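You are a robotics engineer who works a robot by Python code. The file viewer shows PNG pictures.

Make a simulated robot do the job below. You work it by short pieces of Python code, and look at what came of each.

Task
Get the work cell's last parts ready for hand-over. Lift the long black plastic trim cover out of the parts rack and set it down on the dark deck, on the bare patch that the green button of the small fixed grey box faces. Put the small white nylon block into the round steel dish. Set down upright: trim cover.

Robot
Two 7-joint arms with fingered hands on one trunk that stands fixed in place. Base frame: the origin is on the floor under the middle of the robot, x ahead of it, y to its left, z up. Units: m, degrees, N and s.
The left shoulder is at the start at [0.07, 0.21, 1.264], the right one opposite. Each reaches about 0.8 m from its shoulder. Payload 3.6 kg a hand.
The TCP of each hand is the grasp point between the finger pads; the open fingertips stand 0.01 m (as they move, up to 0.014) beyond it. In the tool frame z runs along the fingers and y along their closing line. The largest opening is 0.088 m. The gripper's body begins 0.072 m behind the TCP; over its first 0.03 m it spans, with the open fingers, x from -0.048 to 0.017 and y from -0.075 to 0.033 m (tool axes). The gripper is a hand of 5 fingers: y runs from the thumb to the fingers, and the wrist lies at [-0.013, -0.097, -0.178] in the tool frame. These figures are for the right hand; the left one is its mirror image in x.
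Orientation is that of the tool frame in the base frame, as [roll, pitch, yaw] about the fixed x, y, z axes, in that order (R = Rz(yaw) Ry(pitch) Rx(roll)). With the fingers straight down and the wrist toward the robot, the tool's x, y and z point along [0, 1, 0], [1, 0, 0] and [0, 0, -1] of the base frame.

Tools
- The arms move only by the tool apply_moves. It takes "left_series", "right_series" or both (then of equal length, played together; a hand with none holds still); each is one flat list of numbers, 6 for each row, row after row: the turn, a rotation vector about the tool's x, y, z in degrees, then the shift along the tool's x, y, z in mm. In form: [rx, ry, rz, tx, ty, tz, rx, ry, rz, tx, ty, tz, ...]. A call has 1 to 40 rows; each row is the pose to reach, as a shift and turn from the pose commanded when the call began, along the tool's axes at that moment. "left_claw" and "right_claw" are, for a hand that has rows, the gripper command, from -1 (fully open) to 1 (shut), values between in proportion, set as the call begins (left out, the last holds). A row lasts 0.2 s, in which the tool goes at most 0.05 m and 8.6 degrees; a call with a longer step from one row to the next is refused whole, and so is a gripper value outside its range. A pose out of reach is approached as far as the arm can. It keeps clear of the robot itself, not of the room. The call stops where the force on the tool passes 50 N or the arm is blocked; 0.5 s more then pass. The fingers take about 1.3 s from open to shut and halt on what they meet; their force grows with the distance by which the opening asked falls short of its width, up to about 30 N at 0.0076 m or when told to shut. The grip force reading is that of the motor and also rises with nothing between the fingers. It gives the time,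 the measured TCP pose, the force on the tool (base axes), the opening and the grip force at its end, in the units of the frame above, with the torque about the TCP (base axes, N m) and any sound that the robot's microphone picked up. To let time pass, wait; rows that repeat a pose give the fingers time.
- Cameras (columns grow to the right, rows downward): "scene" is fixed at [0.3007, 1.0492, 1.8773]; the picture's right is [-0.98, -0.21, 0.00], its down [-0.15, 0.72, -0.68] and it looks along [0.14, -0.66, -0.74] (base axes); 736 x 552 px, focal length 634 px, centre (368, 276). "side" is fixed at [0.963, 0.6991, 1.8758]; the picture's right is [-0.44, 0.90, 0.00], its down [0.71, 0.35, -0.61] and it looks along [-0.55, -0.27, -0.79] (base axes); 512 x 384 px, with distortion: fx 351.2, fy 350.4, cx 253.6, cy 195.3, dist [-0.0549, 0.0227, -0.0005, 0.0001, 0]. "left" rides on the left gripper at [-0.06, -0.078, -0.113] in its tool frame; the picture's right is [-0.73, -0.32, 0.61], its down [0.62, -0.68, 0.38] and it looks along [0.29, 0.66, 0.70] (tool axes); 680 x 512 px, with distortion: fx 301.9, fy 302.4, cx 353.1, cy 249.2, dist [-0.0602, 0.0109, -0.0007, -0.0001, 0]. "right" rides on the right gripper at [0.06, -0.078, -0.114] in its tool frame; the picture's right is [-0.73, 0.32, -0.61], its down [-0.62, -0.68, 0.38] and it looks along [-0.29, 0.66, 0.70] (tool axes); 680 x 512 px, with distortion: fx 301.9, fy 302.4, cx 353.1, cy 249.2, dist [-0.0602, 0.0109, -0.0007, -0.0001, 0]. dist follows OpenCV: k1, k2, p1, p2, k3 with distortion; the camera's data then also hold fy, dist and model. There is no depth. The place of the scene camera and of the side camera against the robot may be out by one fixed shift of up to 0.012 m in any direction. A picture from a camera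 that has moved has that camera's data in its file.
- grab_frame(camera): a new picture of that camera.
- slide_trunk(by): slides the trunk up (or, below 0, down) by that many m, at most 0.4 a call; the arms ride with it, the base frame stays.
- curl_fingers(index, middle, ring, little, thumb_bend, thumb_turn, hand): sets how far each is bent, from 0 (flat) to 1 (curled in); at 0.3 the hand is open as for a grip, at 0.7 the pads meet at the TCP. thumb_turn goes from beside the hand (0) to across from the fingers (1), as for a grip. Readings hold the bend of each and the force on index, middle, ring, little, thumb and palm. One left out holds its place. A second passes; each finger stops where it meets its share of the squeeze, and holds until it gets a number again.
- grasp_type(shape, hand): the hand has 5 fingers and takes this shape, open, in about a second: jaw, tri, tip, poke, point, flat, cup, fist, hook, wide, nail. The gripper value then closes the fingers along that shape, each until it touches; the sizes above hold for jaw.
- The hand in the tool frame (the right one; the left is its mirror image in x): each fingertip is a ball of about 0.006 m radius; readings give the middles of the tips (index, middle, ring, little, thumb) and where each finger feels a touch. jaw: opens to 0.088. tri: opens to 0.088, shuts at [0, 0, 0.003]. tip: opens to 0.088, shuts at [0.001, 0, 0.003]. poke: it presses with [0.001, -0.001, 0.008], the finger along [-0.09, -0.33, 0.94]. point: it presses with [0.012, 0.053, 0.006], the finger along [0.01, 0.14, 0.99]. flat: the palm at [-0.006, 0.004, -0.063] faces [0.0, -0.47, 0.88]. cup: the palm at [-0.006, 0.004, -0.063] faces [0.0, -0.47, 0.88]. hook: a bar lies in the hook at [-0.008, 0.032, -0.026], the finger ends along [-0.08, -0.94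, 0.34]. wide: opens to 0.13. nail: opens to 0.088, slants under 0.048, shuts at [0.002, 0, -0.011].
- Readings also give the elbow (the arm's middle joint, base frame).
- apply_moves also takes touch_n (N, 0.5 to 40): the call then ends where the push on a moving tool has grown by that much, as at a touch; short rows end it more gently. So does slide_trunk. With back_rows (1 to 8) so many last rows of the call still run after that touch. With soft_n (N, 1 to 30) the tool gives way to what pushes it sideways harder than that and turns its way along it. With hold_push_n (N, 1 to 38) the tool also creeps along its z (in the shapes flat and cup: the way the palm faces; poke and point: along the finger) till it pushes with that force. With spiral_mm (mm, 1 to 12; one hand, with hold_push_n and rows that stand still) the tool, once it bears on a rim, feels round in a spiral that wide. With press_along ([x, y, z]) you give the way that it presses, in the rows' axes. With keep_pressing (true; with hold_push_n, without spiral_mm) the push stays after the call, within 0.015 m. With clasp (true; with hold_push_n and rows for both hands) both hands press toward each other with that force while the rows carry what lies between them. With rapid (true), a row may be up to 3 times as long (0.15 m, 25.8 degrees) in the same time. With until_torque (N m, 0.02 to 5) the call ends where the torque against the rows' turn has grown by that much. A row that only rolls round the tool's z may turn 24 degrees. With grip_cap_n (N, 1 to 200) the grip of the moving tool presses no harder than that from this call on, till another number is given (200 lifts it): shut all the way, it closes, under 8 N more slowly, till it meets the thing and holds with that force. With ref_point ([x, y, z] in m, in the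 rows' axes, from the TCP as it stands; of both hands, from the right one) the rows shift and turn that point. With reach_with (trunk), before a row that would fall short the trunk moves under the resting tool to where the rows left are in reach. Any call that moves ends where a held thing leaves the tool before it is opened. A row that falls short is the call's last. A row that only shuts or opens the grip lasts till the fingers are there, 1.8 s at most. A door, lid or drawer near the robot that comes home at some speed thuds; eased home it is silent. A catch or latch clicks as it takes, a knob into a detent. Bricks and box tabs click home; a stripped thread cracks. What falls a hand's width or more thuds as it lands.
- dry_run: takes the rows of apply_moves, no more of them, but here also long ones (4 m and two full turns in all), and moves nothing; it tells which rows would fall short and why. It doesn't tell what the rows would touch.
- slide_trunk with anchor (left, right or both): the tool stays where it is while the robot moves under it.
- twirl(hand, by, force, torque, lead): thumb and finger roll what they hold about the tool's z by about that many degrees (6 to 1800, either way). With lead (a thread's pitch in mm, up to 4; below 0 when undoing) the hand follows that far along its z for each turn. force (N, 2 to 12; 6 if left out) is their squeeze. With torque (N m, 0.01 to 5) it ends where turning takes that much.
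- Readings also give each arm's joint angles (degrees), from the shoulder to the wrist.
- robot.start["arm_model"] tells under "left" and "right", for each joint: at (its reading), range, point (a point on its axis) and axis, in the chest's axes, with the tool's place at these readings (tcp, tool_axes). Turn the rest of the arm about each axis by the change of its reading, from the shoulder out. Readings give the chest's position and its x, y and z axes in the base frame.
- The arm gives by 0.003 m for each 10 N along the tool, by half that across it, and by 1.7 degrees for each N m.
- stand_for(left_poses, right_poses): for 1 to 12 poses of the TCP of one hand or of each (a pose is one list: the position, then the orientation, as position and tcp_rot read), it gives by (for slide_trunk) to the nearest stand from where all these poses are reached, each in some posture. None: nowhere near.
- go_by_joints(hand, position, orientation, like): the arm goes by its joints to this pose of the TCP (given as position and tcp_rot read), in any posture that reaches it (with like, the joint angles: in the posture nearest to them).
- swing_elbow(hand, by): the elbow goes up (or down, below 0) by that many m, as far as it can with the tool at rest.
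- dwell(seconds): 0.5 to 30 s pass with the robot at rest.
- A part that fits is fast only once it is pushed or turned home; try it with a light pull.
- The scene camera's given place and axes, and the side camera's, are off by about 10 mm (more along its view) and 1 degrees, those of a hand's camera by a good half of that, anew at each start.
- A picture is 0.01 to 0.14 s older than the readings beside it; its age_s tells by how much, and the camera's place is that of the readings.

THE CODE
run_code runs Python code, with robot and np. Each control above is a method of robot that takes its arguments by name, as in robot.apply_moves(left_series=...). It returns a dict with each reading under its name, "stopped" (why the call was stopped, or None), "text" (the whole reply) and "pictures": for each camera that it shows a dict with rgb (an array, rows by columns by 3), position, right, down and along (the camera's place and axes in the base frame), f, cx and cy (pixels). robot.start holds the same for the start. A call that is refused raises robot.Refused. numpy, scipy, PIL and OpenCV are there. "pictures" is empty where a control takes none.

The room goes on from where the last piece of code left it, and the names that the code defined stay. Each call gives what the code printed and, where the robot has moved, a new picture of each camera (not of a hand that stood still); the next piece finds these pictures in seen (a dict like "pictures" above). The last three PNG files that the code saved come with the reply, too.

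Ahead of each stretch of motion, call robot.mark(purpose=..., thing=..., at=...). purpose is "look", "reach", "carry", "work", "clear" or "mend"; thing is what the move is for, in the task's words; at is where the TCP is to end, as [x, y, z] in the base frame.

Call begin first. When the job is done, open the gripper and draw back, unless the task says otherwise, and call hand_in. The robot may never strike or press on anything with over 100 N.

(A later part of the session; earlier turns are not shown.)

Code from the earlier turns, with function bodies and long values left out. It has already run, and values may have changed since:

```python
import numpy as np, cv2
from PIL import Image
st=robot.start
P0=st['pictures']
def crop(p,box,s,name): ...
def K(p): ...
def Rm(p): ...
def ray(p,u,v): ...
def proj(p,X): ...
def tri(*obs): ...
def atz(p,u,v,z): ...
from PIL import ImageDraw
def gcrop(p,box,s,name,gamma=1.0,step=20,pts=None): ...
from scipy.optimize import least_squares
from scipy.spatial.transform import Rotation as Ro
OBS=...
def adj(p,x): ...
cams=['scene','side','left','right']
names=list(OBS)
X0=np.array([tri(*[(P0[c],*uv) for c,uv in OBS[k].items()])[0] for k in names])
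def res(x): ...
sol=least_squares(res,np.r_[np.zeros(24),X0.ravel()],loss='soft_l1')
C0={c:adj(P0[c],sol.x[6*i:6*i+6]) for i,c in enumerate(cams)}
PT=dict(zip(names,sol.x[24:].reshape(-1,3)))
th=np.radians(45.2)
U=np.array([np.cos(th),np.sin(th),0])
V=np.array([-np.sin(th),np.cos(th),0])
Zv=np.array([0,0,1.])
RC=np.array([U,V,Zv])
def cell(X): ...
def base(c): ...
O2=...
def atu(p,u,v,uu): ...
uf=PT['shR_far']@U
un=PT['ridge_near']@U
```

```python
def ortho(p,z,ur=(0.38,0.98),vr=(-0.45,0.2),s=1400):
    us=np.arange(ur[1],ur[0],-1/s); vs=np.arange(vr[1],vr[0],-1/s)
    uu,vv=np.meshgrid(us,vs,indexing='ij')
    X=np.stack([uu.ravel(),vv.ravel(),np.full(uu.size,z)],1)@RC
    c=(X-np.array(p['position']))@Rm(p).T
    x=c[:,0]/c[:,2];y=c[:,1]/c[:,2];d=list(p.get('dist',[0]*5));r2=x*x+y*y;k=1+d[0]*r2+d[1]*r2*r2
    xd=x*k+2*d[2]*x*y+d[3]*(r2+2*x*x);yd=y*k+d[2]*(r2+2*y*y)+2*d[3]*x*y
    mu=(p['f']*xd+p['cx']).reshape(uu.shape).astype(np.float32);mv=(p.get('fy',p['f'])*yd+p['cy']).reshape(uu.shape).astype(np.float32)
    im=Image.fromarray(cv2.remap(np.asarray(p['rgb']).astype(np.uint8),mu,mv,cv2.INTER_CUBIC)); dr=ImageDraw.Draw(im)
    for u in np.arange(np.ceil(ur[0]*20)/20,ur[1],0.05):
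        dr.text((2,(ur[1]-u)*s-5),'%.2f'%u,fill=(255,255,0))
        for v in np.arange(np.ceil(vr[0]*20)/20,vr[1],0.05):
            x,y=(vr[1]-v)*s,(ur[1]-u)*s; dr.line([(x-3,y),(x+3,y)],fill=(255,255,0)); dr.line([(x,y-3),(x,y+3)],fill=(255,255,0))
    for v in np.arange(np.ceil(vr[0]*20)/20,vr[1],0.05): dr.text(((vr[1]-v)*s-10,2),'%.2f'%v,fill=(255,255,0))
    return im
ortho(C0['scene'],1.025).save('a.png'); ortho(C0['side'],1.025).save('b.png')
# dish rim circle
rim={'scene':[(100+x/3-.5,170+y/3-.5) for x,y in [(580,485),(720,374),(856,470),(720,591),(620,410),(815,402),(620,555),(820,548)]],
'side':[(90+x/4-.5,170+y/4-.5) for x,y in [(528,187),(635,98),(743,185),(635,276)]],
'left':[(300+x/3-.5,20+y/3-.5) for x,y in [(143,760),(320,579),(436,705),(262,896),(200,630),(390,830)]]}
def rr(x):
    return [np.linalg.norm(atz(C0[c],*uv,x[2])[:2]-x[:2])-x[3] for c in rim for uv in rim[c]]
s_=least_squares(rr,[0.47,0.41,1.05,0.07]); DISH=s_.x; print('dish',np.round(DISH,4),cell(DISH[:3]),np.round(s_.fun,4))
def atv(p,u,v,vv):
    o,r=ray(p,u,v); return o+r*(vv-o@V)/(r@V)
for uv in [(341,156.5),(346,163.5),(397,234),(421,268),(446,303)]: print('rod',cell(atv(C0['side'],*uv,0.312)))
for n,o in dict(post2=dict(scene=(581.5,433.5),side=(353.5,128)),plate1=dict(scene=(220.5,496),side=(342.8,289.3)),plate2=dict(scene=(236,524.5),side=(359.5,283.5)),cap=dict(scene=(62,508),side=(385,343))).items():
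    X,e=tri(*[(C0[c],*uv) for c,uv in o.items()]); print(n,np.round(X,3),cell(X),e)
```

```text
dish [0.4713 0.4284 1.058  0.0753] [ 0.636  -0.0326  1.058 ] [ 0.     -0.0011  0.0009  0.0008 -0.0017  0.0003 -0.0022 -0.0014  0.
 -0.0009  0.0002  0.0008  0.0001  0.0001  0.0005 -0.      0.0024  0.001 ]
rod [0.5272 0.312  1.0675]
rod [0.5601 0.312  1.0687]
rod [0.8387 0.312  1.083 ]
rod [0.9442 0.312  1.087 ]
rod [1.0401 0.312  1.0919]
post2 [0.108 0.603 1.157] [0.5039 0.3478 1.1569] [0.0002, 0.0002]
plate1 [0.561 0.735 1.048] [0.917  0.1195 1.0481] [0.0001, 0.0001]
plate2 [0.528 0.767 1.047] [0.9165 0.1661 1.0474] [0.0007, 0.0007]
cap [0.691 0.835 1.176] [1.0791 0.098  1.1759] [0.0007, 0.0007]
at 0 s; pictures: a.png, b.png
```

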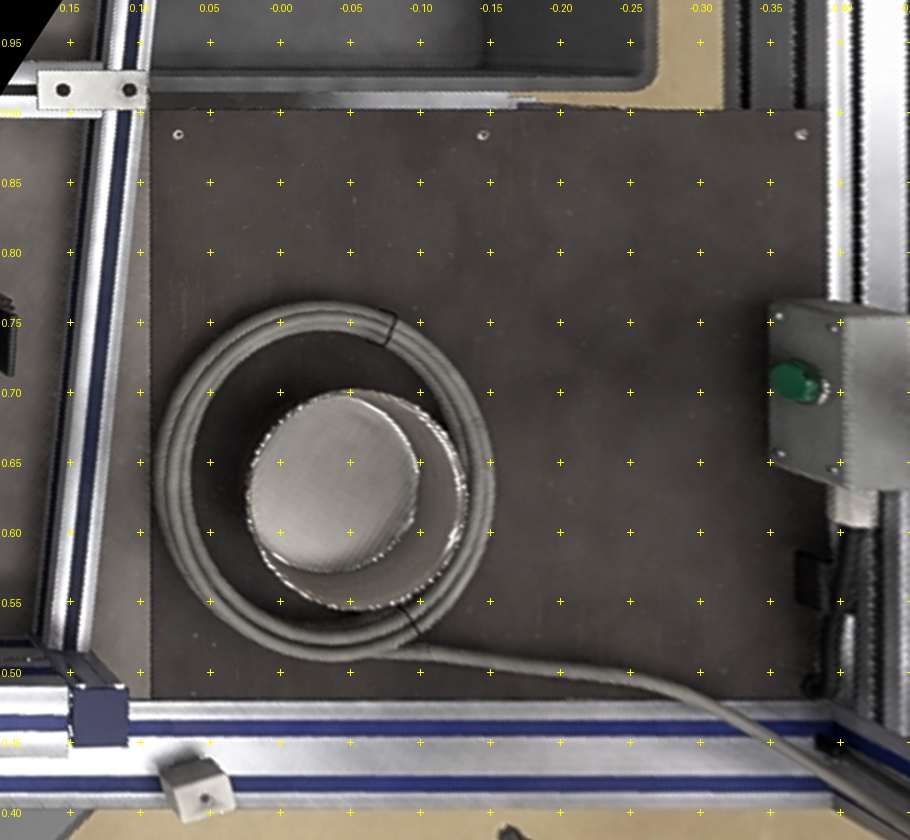

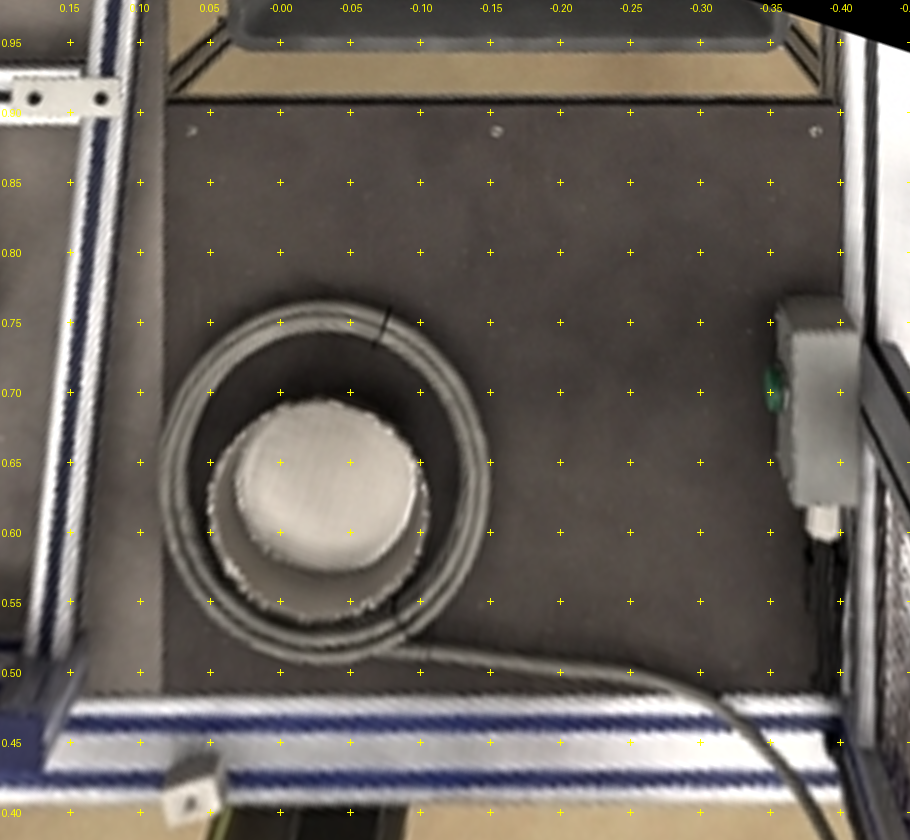

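```python
o1,r1=ray(C0['side'],341,156.5); _,r2=ray(C0['side'],446,303); nrm=np.cross(r1,r2)
for uv in [(163,409),(176,425),(120,457),(150,497)]:
    o,r=ray(C0['left'],*uv); X=o+r*((o1-o)@nrm)/(r@nrm); print('rod',uv,cell(X))
gcrop(P0['left'],(40,330,300,512),4,'a.png',0.8,20)
gcrop(P0['side'],(330,190,512,384),5,'b.png',0.8,20)
AM=st['arm_model']['left']
def fk(q,chest=np.array(st['chest position'])):
    T=np.eye(4);pts=[]
    for i in range(7):
        a=np.array(AM['axis'][i]);a=a/np.linalg.norm(a);p=np.array(AM['point'][i])
        R=Ro.from_rotvec(a*np.radians(q[i]-AM['at'][i])).as_matrix();M=np.eye(4);M[:3,:3]=R;M[:3,3]=p-R@p
        pts.append((T@np.r_[p,1])[:3]+chest);T=T@M
    return (T@np.r_[AM['tcp'],1])[:3]+chest,T[:3,:3]@np.array(AM['tool_axes']).T,np.array(pts)
lo,hi=np.array(AM['range']).T
def ik(p,R,q0,chest=np.array(st['chest position']),w=2e-5):
    def f(q):
        a,b,_=fk(q,chest); return np.r_[a-p,0.2*Ro.from_matrix(b@R.T).as_rotvec(),w*(q-q0)]
    s=least_squares(f,np.clip(q0,lo+1.1,hi-1.1),bounds=(lo+1,hi-1)); return s.x,np.linalg.norm(s.fun[:6])
def Rtool(yaw_y,tilt=0,roll=0):
    # y axis heading (deg, base); tilt about tool y; roll about tool x
    a=np.radians(yaw_y);y=np.array([np.cos(a),np.sin(a),0]);z=np.array([0,0,-1.]);x=np.cross(y,z)
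    return np.array([x,y,z]).T@Ro.from_euler('y',tilt,degrees=True).as_matrix()@Ro.from_euler('x',roll,degrees=True).as_matrix()
def rpy(R): return Ro.from_matrix(R).as_euler('xyz',degrees=True)
q0=np.array(st['left_joint angles'])
for n,c,yy,t in [('Bpick',(0.705,0.302,1.07),131,0),('Bpick',(0.705,0.302,1.07),131,-10),('Bpick',(0.705,0.302,1.07),131,10),('Bplace',(0.735,-0.26,1.07),-45,0),('Bplace',(0.735,-0.26,1.07),-45,10),('Apick',(0.685,0.302,1.07),-49,10),('Apick',(0.685,0.302,1.07),-49,25),('Aplace',(0.68,-0.235,1.07),-45,25)]:
    R=Rtool(yy,t);q,e=ik(base(c),R,q0); print(n,t,np.round(q),round(e,4),np.round(fk(q)[2][3],3),robot.stand_for(left_poses=[list(base(c))+list(rpy(R))])['text'])
```

```text
rod (163, 409) [0.992  0.2956 1.115 ]
rod (176, 425) [0.9086 0.2877 1.1233]
rod (120, 457) [0.5548 0.1484 1.3226]
rod (150, 497) [0.5317 0.1525 1.3151]
Bpick 0 [ -3. 111. -30.  78.  84. -80. 119.] 0.0 [0.099 0.501 1.358] by: 0.0
Bpick -10 [ 23. 108. -48.  88.  71. -80. 128.] 0.0 [0.058 0.507 1.341] by: 0.0
Bpick 10 [-25. 116. -20.  67.  99. -80. 107.] 0.0 [0.148 0.489 1.365] by: 0.0
Bplace 0 [ 85.  25. -56.  12.  90. -72. -64.] 0.0062 [0.359 0.314 1.255] by: None
Bplace 10 [ 78.  36. -60.  40.  87. -65. -52.] 0.0001 [0.33  0.368 1.224] by: None
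Apick 10 [  50.  103.  -74.   51.  151.  -80. -113.] 0.0001 [0.041 0.513 1.298] by: 0.0
Apick 25 [  97.  114.  -98.   68.  129.  -72. -111.] 0.0 [-0.025  0.501  1.249] by: 0.0
Aplace 25 [ 68.  54. -62.  85.  68. -55. -25.] 0.0 [0.26  0.443 1.202] by: 0.0
at 0 s; pictures: scene, side, a.png, b.png
```

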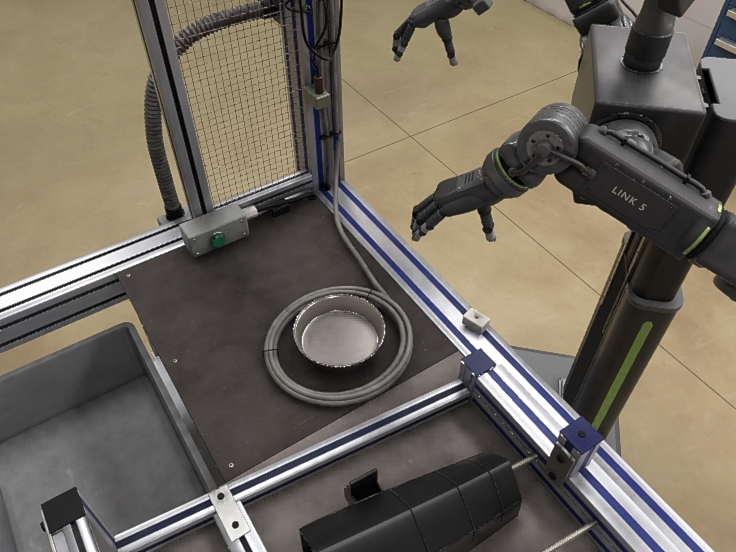

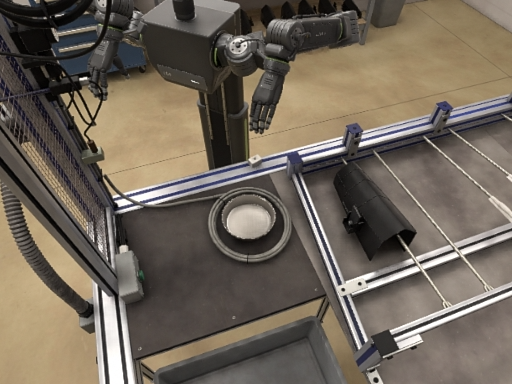

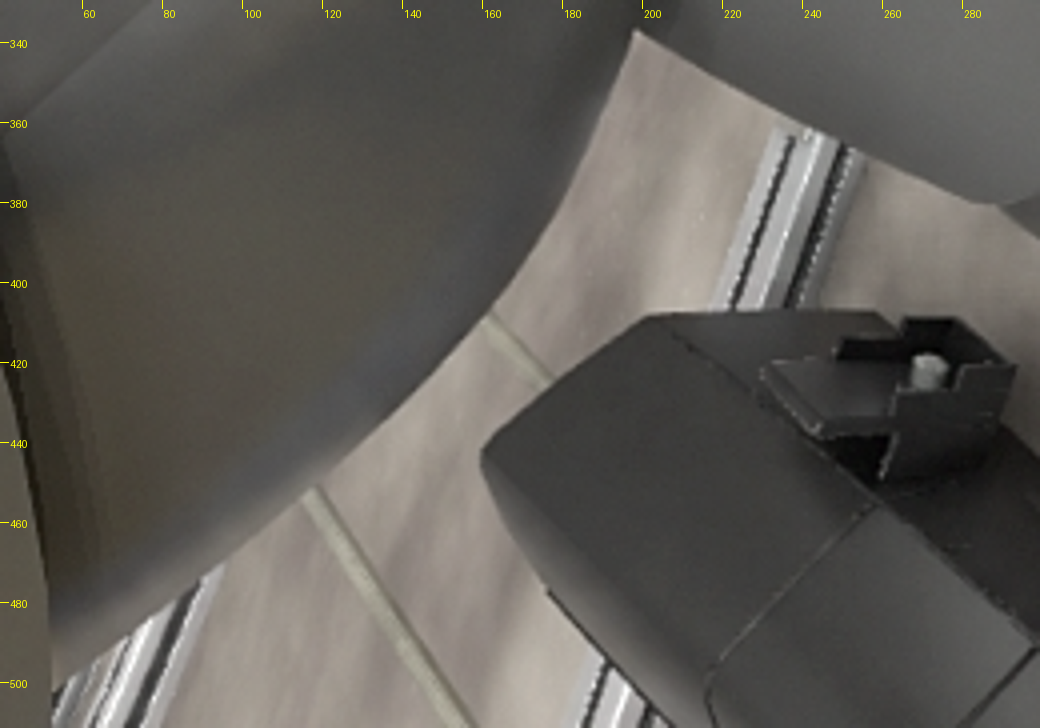

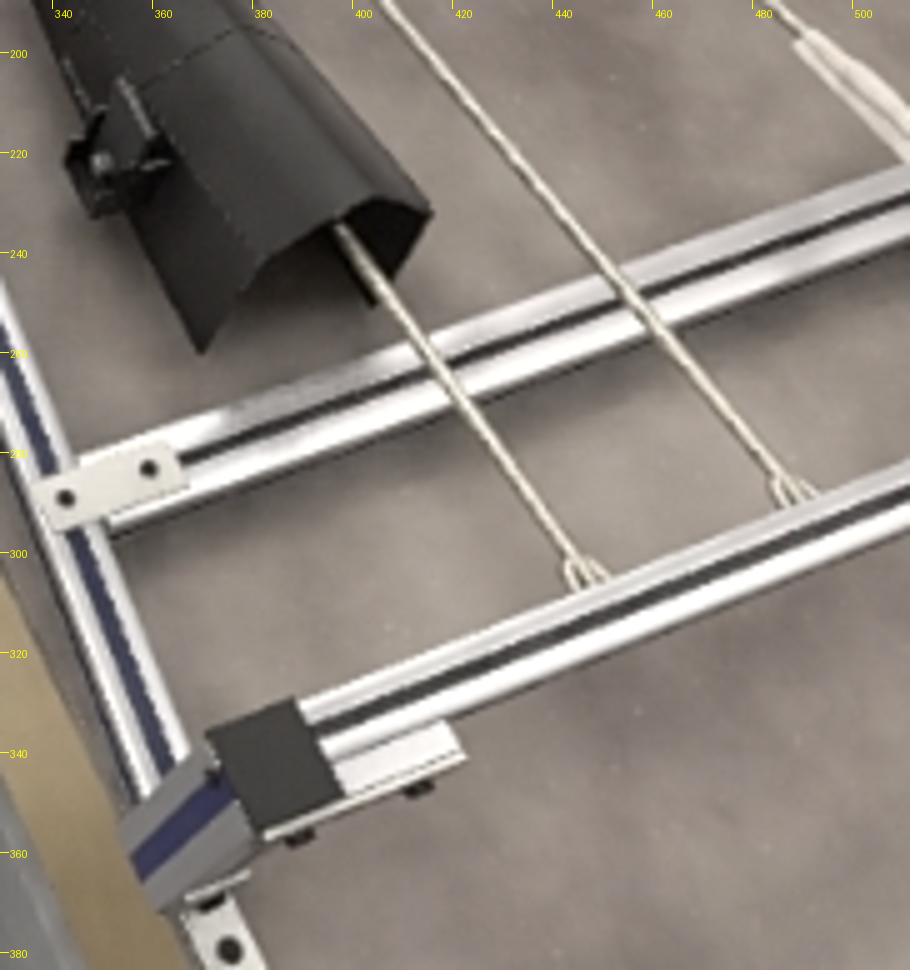

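```python
ch0=np.array(st['chest position'])
def margin(q): return np.minimum(q-lo,hi-q)
def ikm(p,R,q0,chest):
    def f(q):
        a,b,_=fk(q,chest); m=margin(q)
        return np.r_[a-p,0.2*Ro.from_matrix(b@R.T).as_rotvec(),1e-5*(q-q0),1e-4*np.maximum(0,25-m)]
    s=least_squares(f,np.clip(q0,lo+1.1,hi-1.1),bounds=(lo+1,hi-1)); return s.x,np.linalg.norm(s.fun[:6])
BLK=np.mean([PT[k] for k in ['bA','bB','bC','bD']],0); print(BLK)
for dz in (0,0.07,0.12):
    q=q0.copy(); print('dz',dz)
    for n,p,R in [('hover',base((0.69,0.303,1.19)),Rtool(-49,15)),('pick',base((0.69,0.303,1.065)),Rtool(-49,15)),('lift',base((0.69,0.303,1.22)),Rtool(-49,15)),('mid',base((0.69,0.03,1.22)),Rtool(-47,15)),('over',base((0.68,-0.235,1.16)),Rtool(-45,15)),('place',base((0.68,-0.235,1.065)),Rtool(-45,15)),('bh',BLK+[0,0,0.08],Rtool(-29,0)),('blk',BLK-[0,0,0.008],Rtool(-29,0)),('dish',np.r_[DISH[:2],1.03],Rtool(-29,0))]:
        q,e=ikm(p,R,q,ch0+[0,0,dz]); print('  ',n,np.round(q),round(e,4),round(margin(q).min()),cell(fk(q,ch0+[0,0,dz])[2][3]))
gcrop(P0['side'],(0,0,200,200),5,'a.png',0.7,20)
```

```text
[0.25122131 0.33907162 1.03681292]
dz 0
   hover [  28.  117.  -56.   56.  163.  -80. -113.] 0.0084 1 [0.3705 0.3261 1.3763]
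   pick [  67.  105.  -85.   55.  146.  -76. -114.] 0.0001 5 [0.3803 0.3442 1.2871]
   lift [  27.  120.  -53.   57.  163.  -80. -111.] 0.0153 1 [0.3622 0.3248 1.3907]
   mid [  4. 114.  -8.  85. 141. -58. -68.] 0.0 23 [0.411  0.2818 1.3876]
   over [-53. 136.  38.  74. 135. -38. -43.] 0.0001 11 [0.4791 0.0961 1.3884]
   place [-61. 137.  33.  76. 140. -25. -49.] 0.0001 5 [0.4906 0.0805 1.3567]
   bh [-59.  51.  81. 143. 103. -80. -12.] 0.0203 1 [0.2782 0.38   1.1717]
   blk [-56.  41.  60. 143.  86. -72. -22.] 0.0164 1 [0.2328 0.3736 1.132 ]
   dish [-42.  93.  30. 100. 105. -43. -26.] 0.0 24 [0.441  0.2858 1.2691]
dz 0.07
   hover [  50.  108.  -68.   55.  148.  -80. -112.] 0.0002 1 [0.3776 0.3416 1.3867]
   pick [  95.  102. -116.   51.  144.  -72. -119.] 0.0001 9 [0.3887 0.3384 1.3185]
   lift [  31.  112.  -59.   54.  161.  -80. -115.] 0.0009 1 [0.3803 0.3289 1.4225]
   mid [  4. 110. -16.  89. 139. -49. -71.] 0.0 25 [0.4177 0.2872 1.4357]
   over [-58. 137.  33.  76. 139. -28. -47.] 0.0001 8 [0.4868 0.0844 1.4385]
   place [-65. 143.  23.  76. 163. -14. -66.] 0.0099 1 [0.49   0.0493 1.417 ]
   bh [-57.  43.  64. 143.  90. -73. -20.] 0.0191 1 [0.2427 0.3768 1.2121]
   blk [-54.  33.  45. 142.  70. -67. -27.] 0.0001 2 [0.1946 0.3593 1.1715]
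   dish [  1.  67.  -2.  96.  83. -57. -27.] 0.0 24 [0.4192 0.275  1.215 ]
dz 0.12
   hover [  67.  105.  -84.   55.  144.  -77. -113.] 0.0001 4 [0.3794 0.3448 1.4073]
   pick [  98.   96. -137.   45.  163.  -68. -131.] 0.0007 1 [0.4094 0.3198 1.3617]
   lift [  59.  107.  -75.   55.  145.  -79. -111.] 0.0001 2 [0.3776 0.3444 1.4216]
   mid [ 62.  93. -62.  90. 114. -57. -61.] 0.0 24 [0.4259 0.3038 1.3923]
   over [ 73.  53. -71.  75.  83. -53. -31.] 0.0 28 [0.5003 0.1154 1.3313]
   place [ 64.  49. -73.  68.  83. -42. -36.] 0.0 39 [0.4917 0.1044 1.2936]
   bh [  73.  124. -105.  143.   85.  -29.  -17.] 0.0092 1 [0.2867 0.3899 1.4215]
   blk [  72.  112. -123.  136.   42.  -16.   16.] 0.0001 8 [0.3402 0.3701 1.3974]
   dish [  72.   81. -102.   91.  111.  -26.  -36.] 0.0 45 [0.4588 0.2576 1.3547]
at 0 s; pictures: a.png
```

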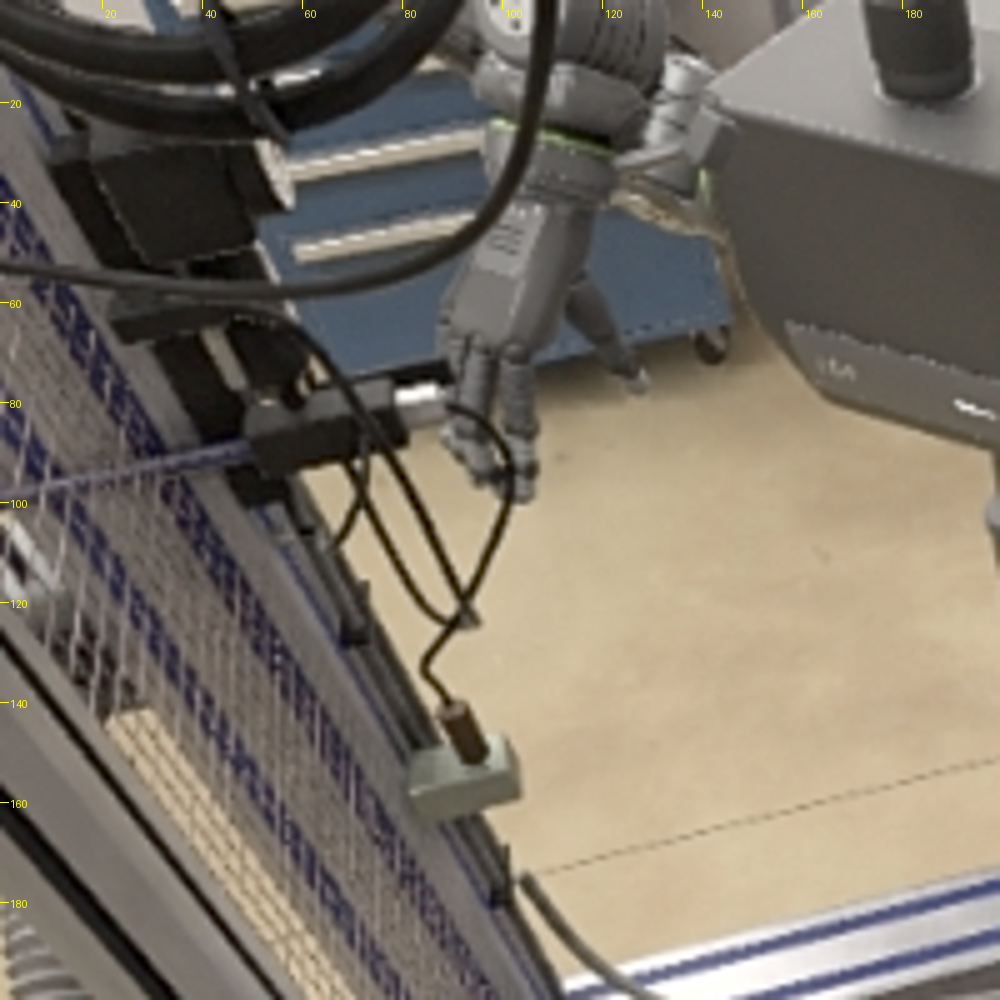

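```python
from scipy.spatial.transform import Slerp
from scipy.interpolate import PchipInterpolator, CubicSpline
def pose_of(r): return np.array(r['left_position'],float),Ro.from_euler('xyz',r['left_tcp_rot'],degrees=True).as_matrix()
CUR=pose_of(st)
def rows_of(poses,cur):
    out=[]
    for p,R in poses: out+=list(np.degrees(Ro.from_matrix(cur[1].T@R).as_rotvec()))+list(1000*cur[1].T@(p-cur[0]))
    return [float(x) for x in out]
def path(cur,wps,vmax=0.035,wmax=6.0,nmin=3,ease=True):
    # smooth path through waypoints, eased at both ends
    ps=np.array([cur[0]]+[w[0] for w in wps]);Rs=Ro.from_matrix([cur[1]]+[w[1] for w in wps])
    rv=(Rs[0].inv()*Rs).as_rotvec()
    d=np.maximum(np.linalg.norm(np.diff(ps,axis=0),axis=1)/vmax,np.degrees((Rs[:-1].inv()*Rs[1:]).magnitude())/wmax)+1e-6
    s=np.r_[0,np.cumsum(d)];fp=PchipInterpolator(s,ps@RC.T);fr=PchipInterpolator(s,rv)
    n=max(nmin,int(np.ceil(s[-1]*(1.25 if ease else 1))));t=np.linspace(0,1,401)
    w=np.minimum(1,np.minimum(t,1-t)/0.2+0.1) if ease else np.ones_like(t);c=np.r_[0,np.cumsum((w[1:]+w[:-1])/2)];c/=c[-1]
    ss=np.interp(np.arange(1,n+1)/n,t,c)*s[-1]
    return [(RC.T@fp(x),(Rs[0]*Ro.from_rotvec(fr(x))).as_matrix()) for x in ss]
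for dz in (0,0.06,0.12):
  for t in (18,24):
    D=np.array([0,0,dz])
    W=[(base((0.62,0.2,1.24))-D,Rtool(-35,t*.7)),(base((0.69,0.303,1.17))-D,Rtool(-49,t)),(base((0.69,0.303,1.065))-D,Rtool(-49,t)),(base((0.69,0.303,1.215))-D,Rtool(-49,t)),(base((0.69,0.03,1.215))-D,Rtool(-47,t)),(base((0.68,-0.235,1.14))-D,Rtool(-45,t)),(base((0.68,-0.235,1.065))-D,Rtool(-45,t)),(base((0.68,-0.235,1.19))-D,Rtool(-45,t)),(BLK+[0.05,0,0.13]-D,Rtool(-29,0)),(BLK-[0,0,0.008]-D,Rtool(-29,0)),(BLK+[0,0,0.08]-D,Rtool(-29,0)),(np.r_[DISH[:2],1.03]-D,Rtool(-29,0))]
    print(dz,t,robot.dry_run(left_series=rows_of(W,CUR))['text'])
```

```text
0 18 left hand would fall short: row 4, 10, 11 (row 4: joint 5, 6 at its end (1 is at the shoulder); short by 0.014 m and 0.0 degrees; another posture of the arm reaches the last pose; with reach_with the robot looks for a place from which the rows are in reach)
left fingertips at the last pose, as now bent (base frame): [[0.511, 0.399, 1.029], [0.518, 0.411, 1.028], [0.525, 0.423, 1.031], [0.53, 0.435, 1.047], [0.427, 0.451, 1.03]]
0 24 left hand would fall short: row 10, 11 (row 10: joint 4 at its end (1 is at the shoulder); short by 0.119 m and 0.0 degrees; another posture of the arm reaches the last pose; with reach_with the robot looks for a place from which the rows are in reach)
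left fingertips at the last pose, as now bent (base frame): [[0.511, 0.399, 1.029], [0.518, 0.411, 1.028], [0.525, 0.423, 1.031], [0.53, 0.435, 1.047], [0.427, 0.451, 1.03]]
0.06 18 left hand would fall short: row 10, 11 (row 10: joint 4 at its end (1 is at the shoulder); short by 0.146 m and 0.0 degrees; another posture of the arm reaches the last pose; with reach_with the robot looks for a place from which the rows are in reach)
left fingertips at the last pose, as now bent (base frame): [[0.511, 0.399, 0.969], [0.518, 0.411, 0.968], [0.525, 0.423, 0.971], [0.53, 0.435, 0.987], [0.427, 0.451, 0.97]]
0.06 24 left hand would fall short: row 10, 11 (row 10: joint 4 at its end (1 is at the shoulder); short by 0.146 m and 0.0 degrees; another posture of the arm reaches the last pose; with reach_with the robot looks for a place from which the rows are in reach)
left fingertips at the last pose, as now bent (base frame): [[0.511, 0.399, 0.969], [0.518, 0.411, 0.968], [0.525, 0.423, 0.971], [0.53, 0.435, 0.987], [0.427, 0.451, 0.97]]
0.12 18 left hand would fall short: row 11 (row 11: joint 4 at its end (1 is at the shoulder); short by 0.023 m and 0.0 degrees; another posture of the arm reaches the last pose; with reach_with the robot looks for a place from which the rows are in reach)
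left fingertips at the last pose, as now bent (base frame): [[0.511, 0.399, 0.909], [0.519, 0.411, 0.908], [0.525, 0.423, 0.911], [0.53, 0.435, 0.927], [0.427, 0.452, 0.91]]
0.12 24 left hand would fall short: row 11 (row 11: joint 4 at its end (1 is at the shoulder); short by 0.023 m and 0.0 degrees; another posture of the arm reaches the last pose; with reach_with the robot looks for a place from which the rows are in reach)
left fingertips at the last pose, as now bent (base frame): [[0.511, 0.399, 0.909], [0.519, 0.411, 0.908], [0.525, 0.423, 0.911], [0.53, 0.435, 0.927], [0.427, 0.452, 0.91]]
at 0 s; pictures: scene, side
```

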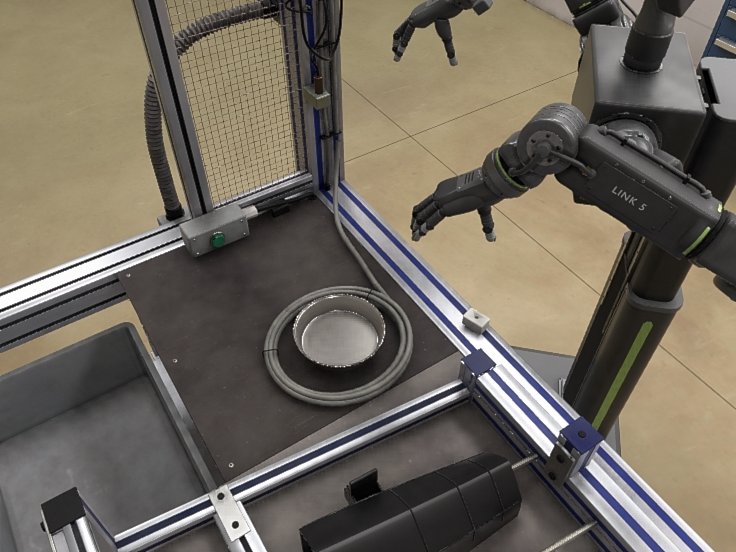

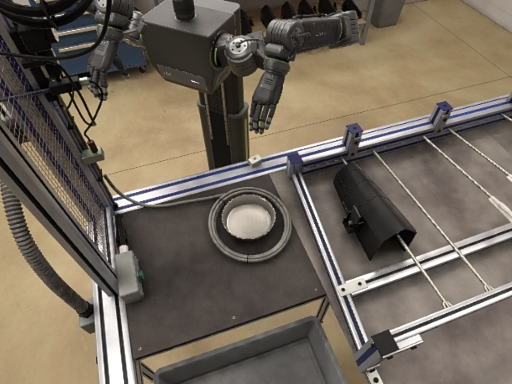

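```python
D=np.array([0,0,0.12]);t=19
for yy,tt,rl in [(-29,0,0),(-29,-10,0),(-29,-18,0),(-119,0,0),(-119,0,-12),(-119,0,12),(61,0,0),(61,-15,0)]:
    Rb=Rtool(yy,tt,rl)
    W=[(base((0.62,0.2,1.24))-D,Rtool(-35,t*.7)),(base((0.69,0.303,1.065))-D,Rtool(-49,t)),(base((0.69,0.303,1.215))-D,Rtool(-49,t)),(base((0.68,-0.235,1.14))-D,Rtool(-45,t)),(base((0.68,-0.235,1.065))-D,Rtool(-45,t)),(base((0.68,-0.235,1.19))-D,Rtool(-45,t)),(BLK+[0.05,0.02,0.10]-D,Rb),(BLK+[0,0,0.03]-D,Rb),(BLK-[0,0,0.008]-D,Rb),(BLK+[0.01,0,0.04]-D,Rb),(BLK+[0.08,0.02,0.08]-D,Rb),(np.r_[DISH[:2],1.03]-D,Rb)]
    rr_=robot.dry_run(left_series=rows_of(W,CUR))
    q,e=ikm(BLK-[0,0,0.008],Rb,np.array([72.,112,-123,136,42,-16,16]) if yy<0 else q0,ch0+D)
    print(yy,tt,rl,rr_['text'].split('\n')[0][:170],np.round(q),round(e,4))
```

```text
-29 0 0 every row is in reach [  71.  112. -122.  136.   41.  -16.   17.] 0.0
-29 -10 0 every row is in reach [  74.  111. -122.  130.   92.  -17.  -26.] 0.0
-29 -18 0 every row is in reach [  77.  110. -123.  125.  117.  -23.  -45.] 0.0
-119 0 0 left hand would fall short: row 7, 12 (row 7: joint 6 at its end (1 is at the shoulder); short by 0.027 m and 6.0 degrees; no clear posture reaches the last pose from her [-45. 119. -13. 117. -31.  40.  44.] 0.0
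-119 0 -12 left hand would fall short: row 7, 8, 11, 12 (row 7: joint 6 at its end (1 is at the shoulder); short by 0.054 m and 12.0 degrees; no clear posture reaches the last pose  [  83.   87. -123.  107.  -50.   70.   57.] 0.0
-119 0 12 every row is in reach [  68.   93. -104.  126.   97.  -60.  -95.] 0.0
61 0 0 left hand would fall short: row 7, 8, 9, 10, 11, 12 (row 7: joint 3, 6 at its end (1 is at the shoulder); short by 0.101 m and 31.0 degrees; another posture of the arm re [  91.   88. -146.  143.   15.  -80.  137.] 0.0335
61 -15 0 left hand would fall short: row 7, 8, 9, 10, 11 (row 7: joint 4 at its end (1 is at the shoulder); short by 0.094 m and 29.0 degrees; another posture of the arm reaches t [  57.   88. -124.  143.   -9.  -79.  155.] 0.0276
at 0 s; pictures: scene, side
```

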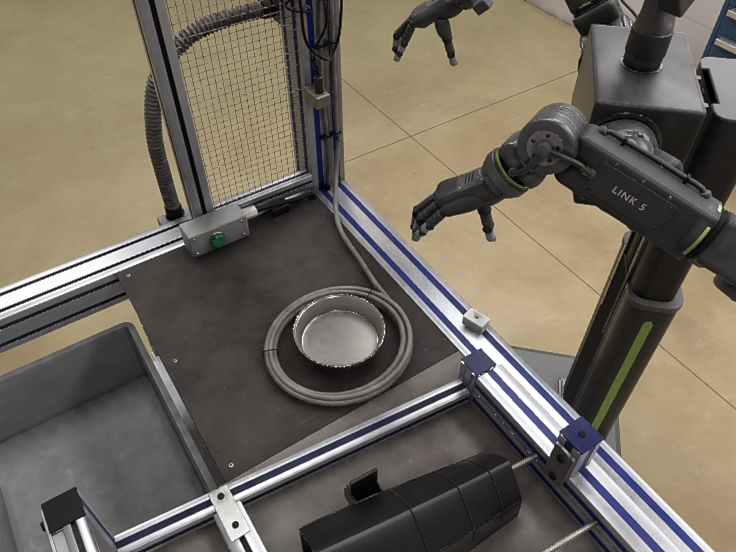

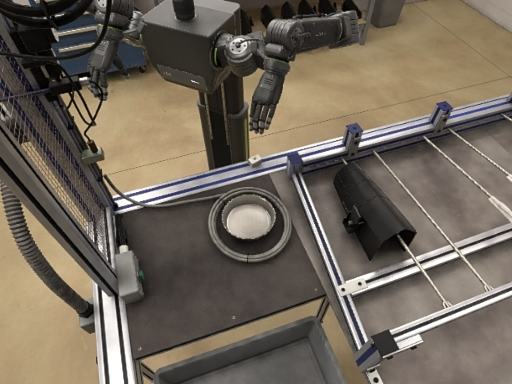

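```python
def show(r,keys=('stopped','clock','left_position','left_tcp_rot','left_force','left_moment','left_finger_gap','left_finger_force','left_bend','left_finger forces','left_fingertips','left_joint angles','left_elbow','chest position')):
    print(r['text']); print('cell',cell(r['left_position']))
def go(poses,**kw):
    global CUR,LAST
    r=robot.apply_moves(left_series=rows_of(poses,CUR),**kw); LAST=r
    m=pose_of(r)
    CUR=poses[-1] if (not r['stopped'] and np.linalg.norm(m[0]-poses[-1][0])<0.004) else m
    return r
RG=Rtool(-49,19); G=base((0.69,0.303,1.065)); H=G-0.10*RG[:,2]
robot.mark(purpose='reach',thing='long black plastic trim cover',at=G.tolist())
r=robot.slide_trunk(by=0.12); print(r['stopped'],r['left_position'],r['right_force'])
r=robot.grasp_type(shape='wide',hand='left'); CUR=pose_of(r); print(r['left_fingertips'],r['left_finger_gap'],r['left_bend'])
ps=path(CUR,[(base((0.625,0.27,1.245)),Rtool(-42,16)),(H,RG)])
d=robot.dry_run(left_series=rows_of(ps,CUR)); print(len(ps),d['text'])
if d['text'].startswith('every'):
    r=go(ps); show(r)
```

```text
None [0.3095, 0.3946, 1.3861] [-0.3, 0.5, -0.8]
[[-0.005, 0.0694, -0.0107], [0.0089, 0.0706, -0.0098], [0.0232, 0.0704, -0.0129], [0.0384, 0.0629, -0.0293], [0.0011, -0.07, -0.0112]] 0.1284 [0.13, 0.16, 0.13, 0.03, 0.0, 1.0]
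14 every row is in reach
left fingertips at the last pose, as now bent (base frame): [[0.286, 0.622, 1.171], [0.296, 0.631, 1.174], [0.305, 0.639, 1.182], [0.308, 0.65, 1.202], [0.198, 0.731, 1.173]]
clock: 7.3
left_position: [0.2467, 0.6789, 1.1629]
left_tcp_rot: [179.8, -19.2, 41.2]
left_force: [-0.3, 0.2, 0.0]
left_moment: [0.0, 0.0, 0.0]
left_finger_gap: 0.1296
left_finger_force: 0.0
left_shape: wide
left_bend: [0.13, 0.15, 0.12, 0.0, 0.0, 1.0]
left_finger forces: [0.0, 0.1, 0.1, 0.0, 0.1, 0.0]
left_fingertips: [[-0.0053, 0.0701, -0.0126], [0.0091, 0.0714, -0.011], [0.0229, 0.0712, -0.0152], [0.0386, 0.0656, -0.0328], [-0.0004, -0.0705, -0.0126]]
left_joint angles: [92.8, 116.3, -100.3, 72.1, 132.0, -70.6, -109.6]
left_elbow: [-0.0405, 0.4981, 1.373]
right_position: [0.4104, 0.0082, 1.4308]
right_tcp_rot: [-179.8, 0.0, 90.1]
right_force: [0.2, -1.1, 0.1]
right_moment: [0.01, 0.03, 0.0]
right_finger_gap: 0.0879
right_finger_force: 0.1
right_shape: jaw
right_bend: [0.3, 0.3, 0.3, 0.3, 0.3, 0.97]
right_finger forces: [0.0, 0.0, 0.0, 0.1, 0.0, 0.1]
right_fingertips: [[0.0052, 0.0487, 0.0018], [-0.0095, 0.0503, 0.0032], [-0.0231, 0.0503, 0.0006], [-0.0363, 0.0482, -0.016], [0.0005, -0.0496, 0.0006]]
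right_joint angles: [142.5, 21.0, -100.4, 110.8, -77.9, 80.6, -92.5]
right_elbow: [0.2553, -0.2921, 1.6202]
left joints allow a turn about the tool's z of: [20.0, -110.0]
trunk travel left (down, up): [-0.92, 0.02]
chest position: [0.0014, 0.0021, 1.3852]
chest axes: [[1.0, 0.0, -0.0011], [0.0, 1.0, -0.0019], [0.0011, 0.0019, 1.0]]
cell [0.6556 0.3033 1.1629]
at 7 s; pictures: scene, right, left, side
```

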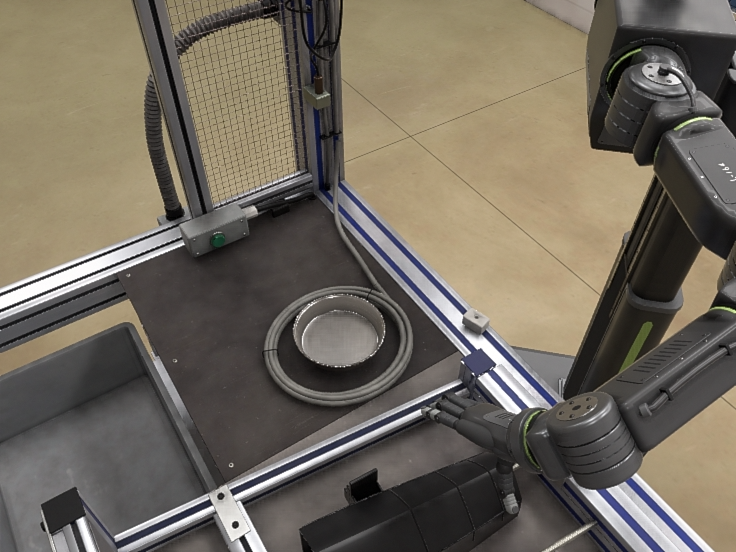

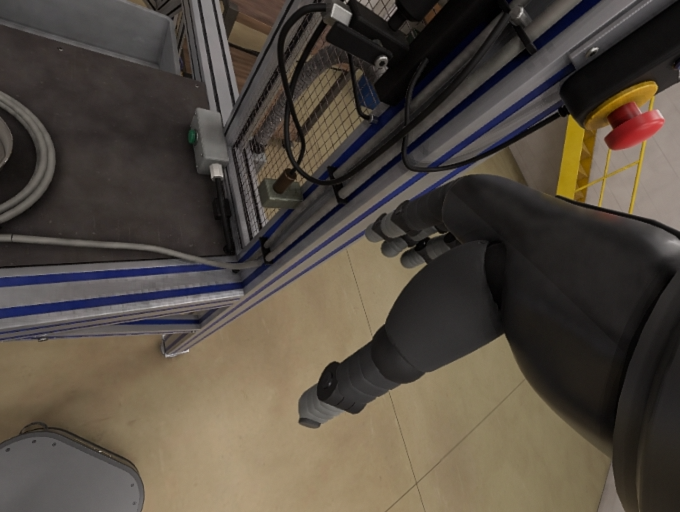

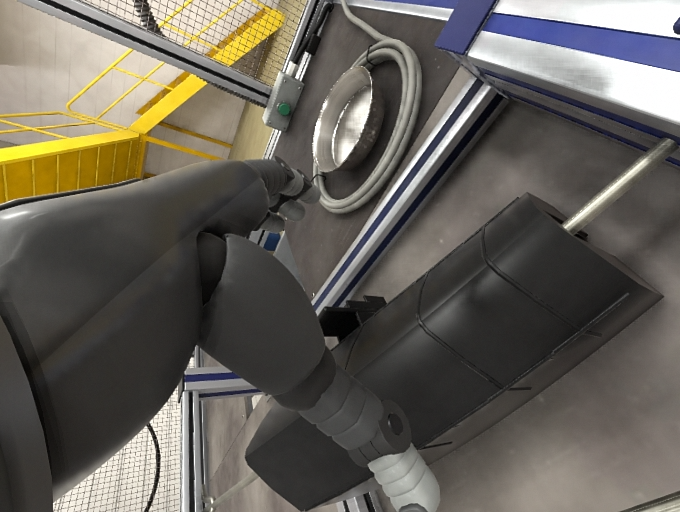

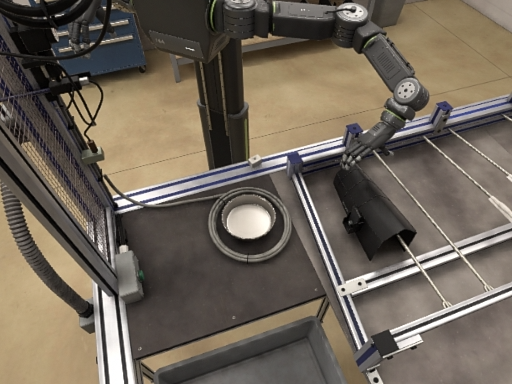

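```python
P1=dict(seen)
# hand camera correction, expressed in the camera's own frame
def camcorr(p):
    R0=Rm(P0['left']);R1=Rm(C0['left']);dp=R0@(np.array(C0['left']['position'])-np.array(P0['left']['position']))
    q=dict(p);R=Rm(p);q['position']=np.array(p['position'])+R.T@dp;q['right'],q['down'],q['along']=R1@R0.T@R;return q
L1=camcorr(P1['left'])
ks=['ridge_near','shR_near','g1ridge','g2ridge','g1shR','shR_g2','rg3','shR_g3','tab1','tab2','rod0','btn','pC','pD','ridge_far','tie']
print({k:np.round(proj(L1,PT[k])[0],1).tolist() for k in ks})
gcrop(P1['left'],(400,130,680,460),4,'a.png',0.6,20,pts=proj(L1,[PT[k] for k in ks]))
gcrop(P1['left'],(230,260,500,512),4,'b.png',0.6,20,pts=proj(L1,[PT[k] for k in ks]))
gcrop(P1['left'],(250,0,530,230),4,'c.png',0.8,20,pts=proj(L1,[PT[k] for k in ks]))
```

```text
{'ridge_near': [540.2, 212.9], 'shR_near': [518.2, 191.3], 'g1ridge': [489.0, 258.5], 'g2ridge': [415.5, 320.3], 'g1shR': [480.2, 224.1], 'shR_g2': [424.4, 269.2], 'rg3': [339.1, 380.4], 'shR_g3': [360.9, 321.1], 'tab1': [304.9, 331.1], 'tab2': [323.0, 305.2], 'rod0': [668.6, 135.0], 'btn': [283.9, 108.1], 'pC': [458.9, 50.3], 'pD': [431.8, 42.7], 'ridge_far': [245.3, 454.0], 'tie': [314.0, 177.3]}
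at 7 s; pictures: a.png, b.png, c.png
```

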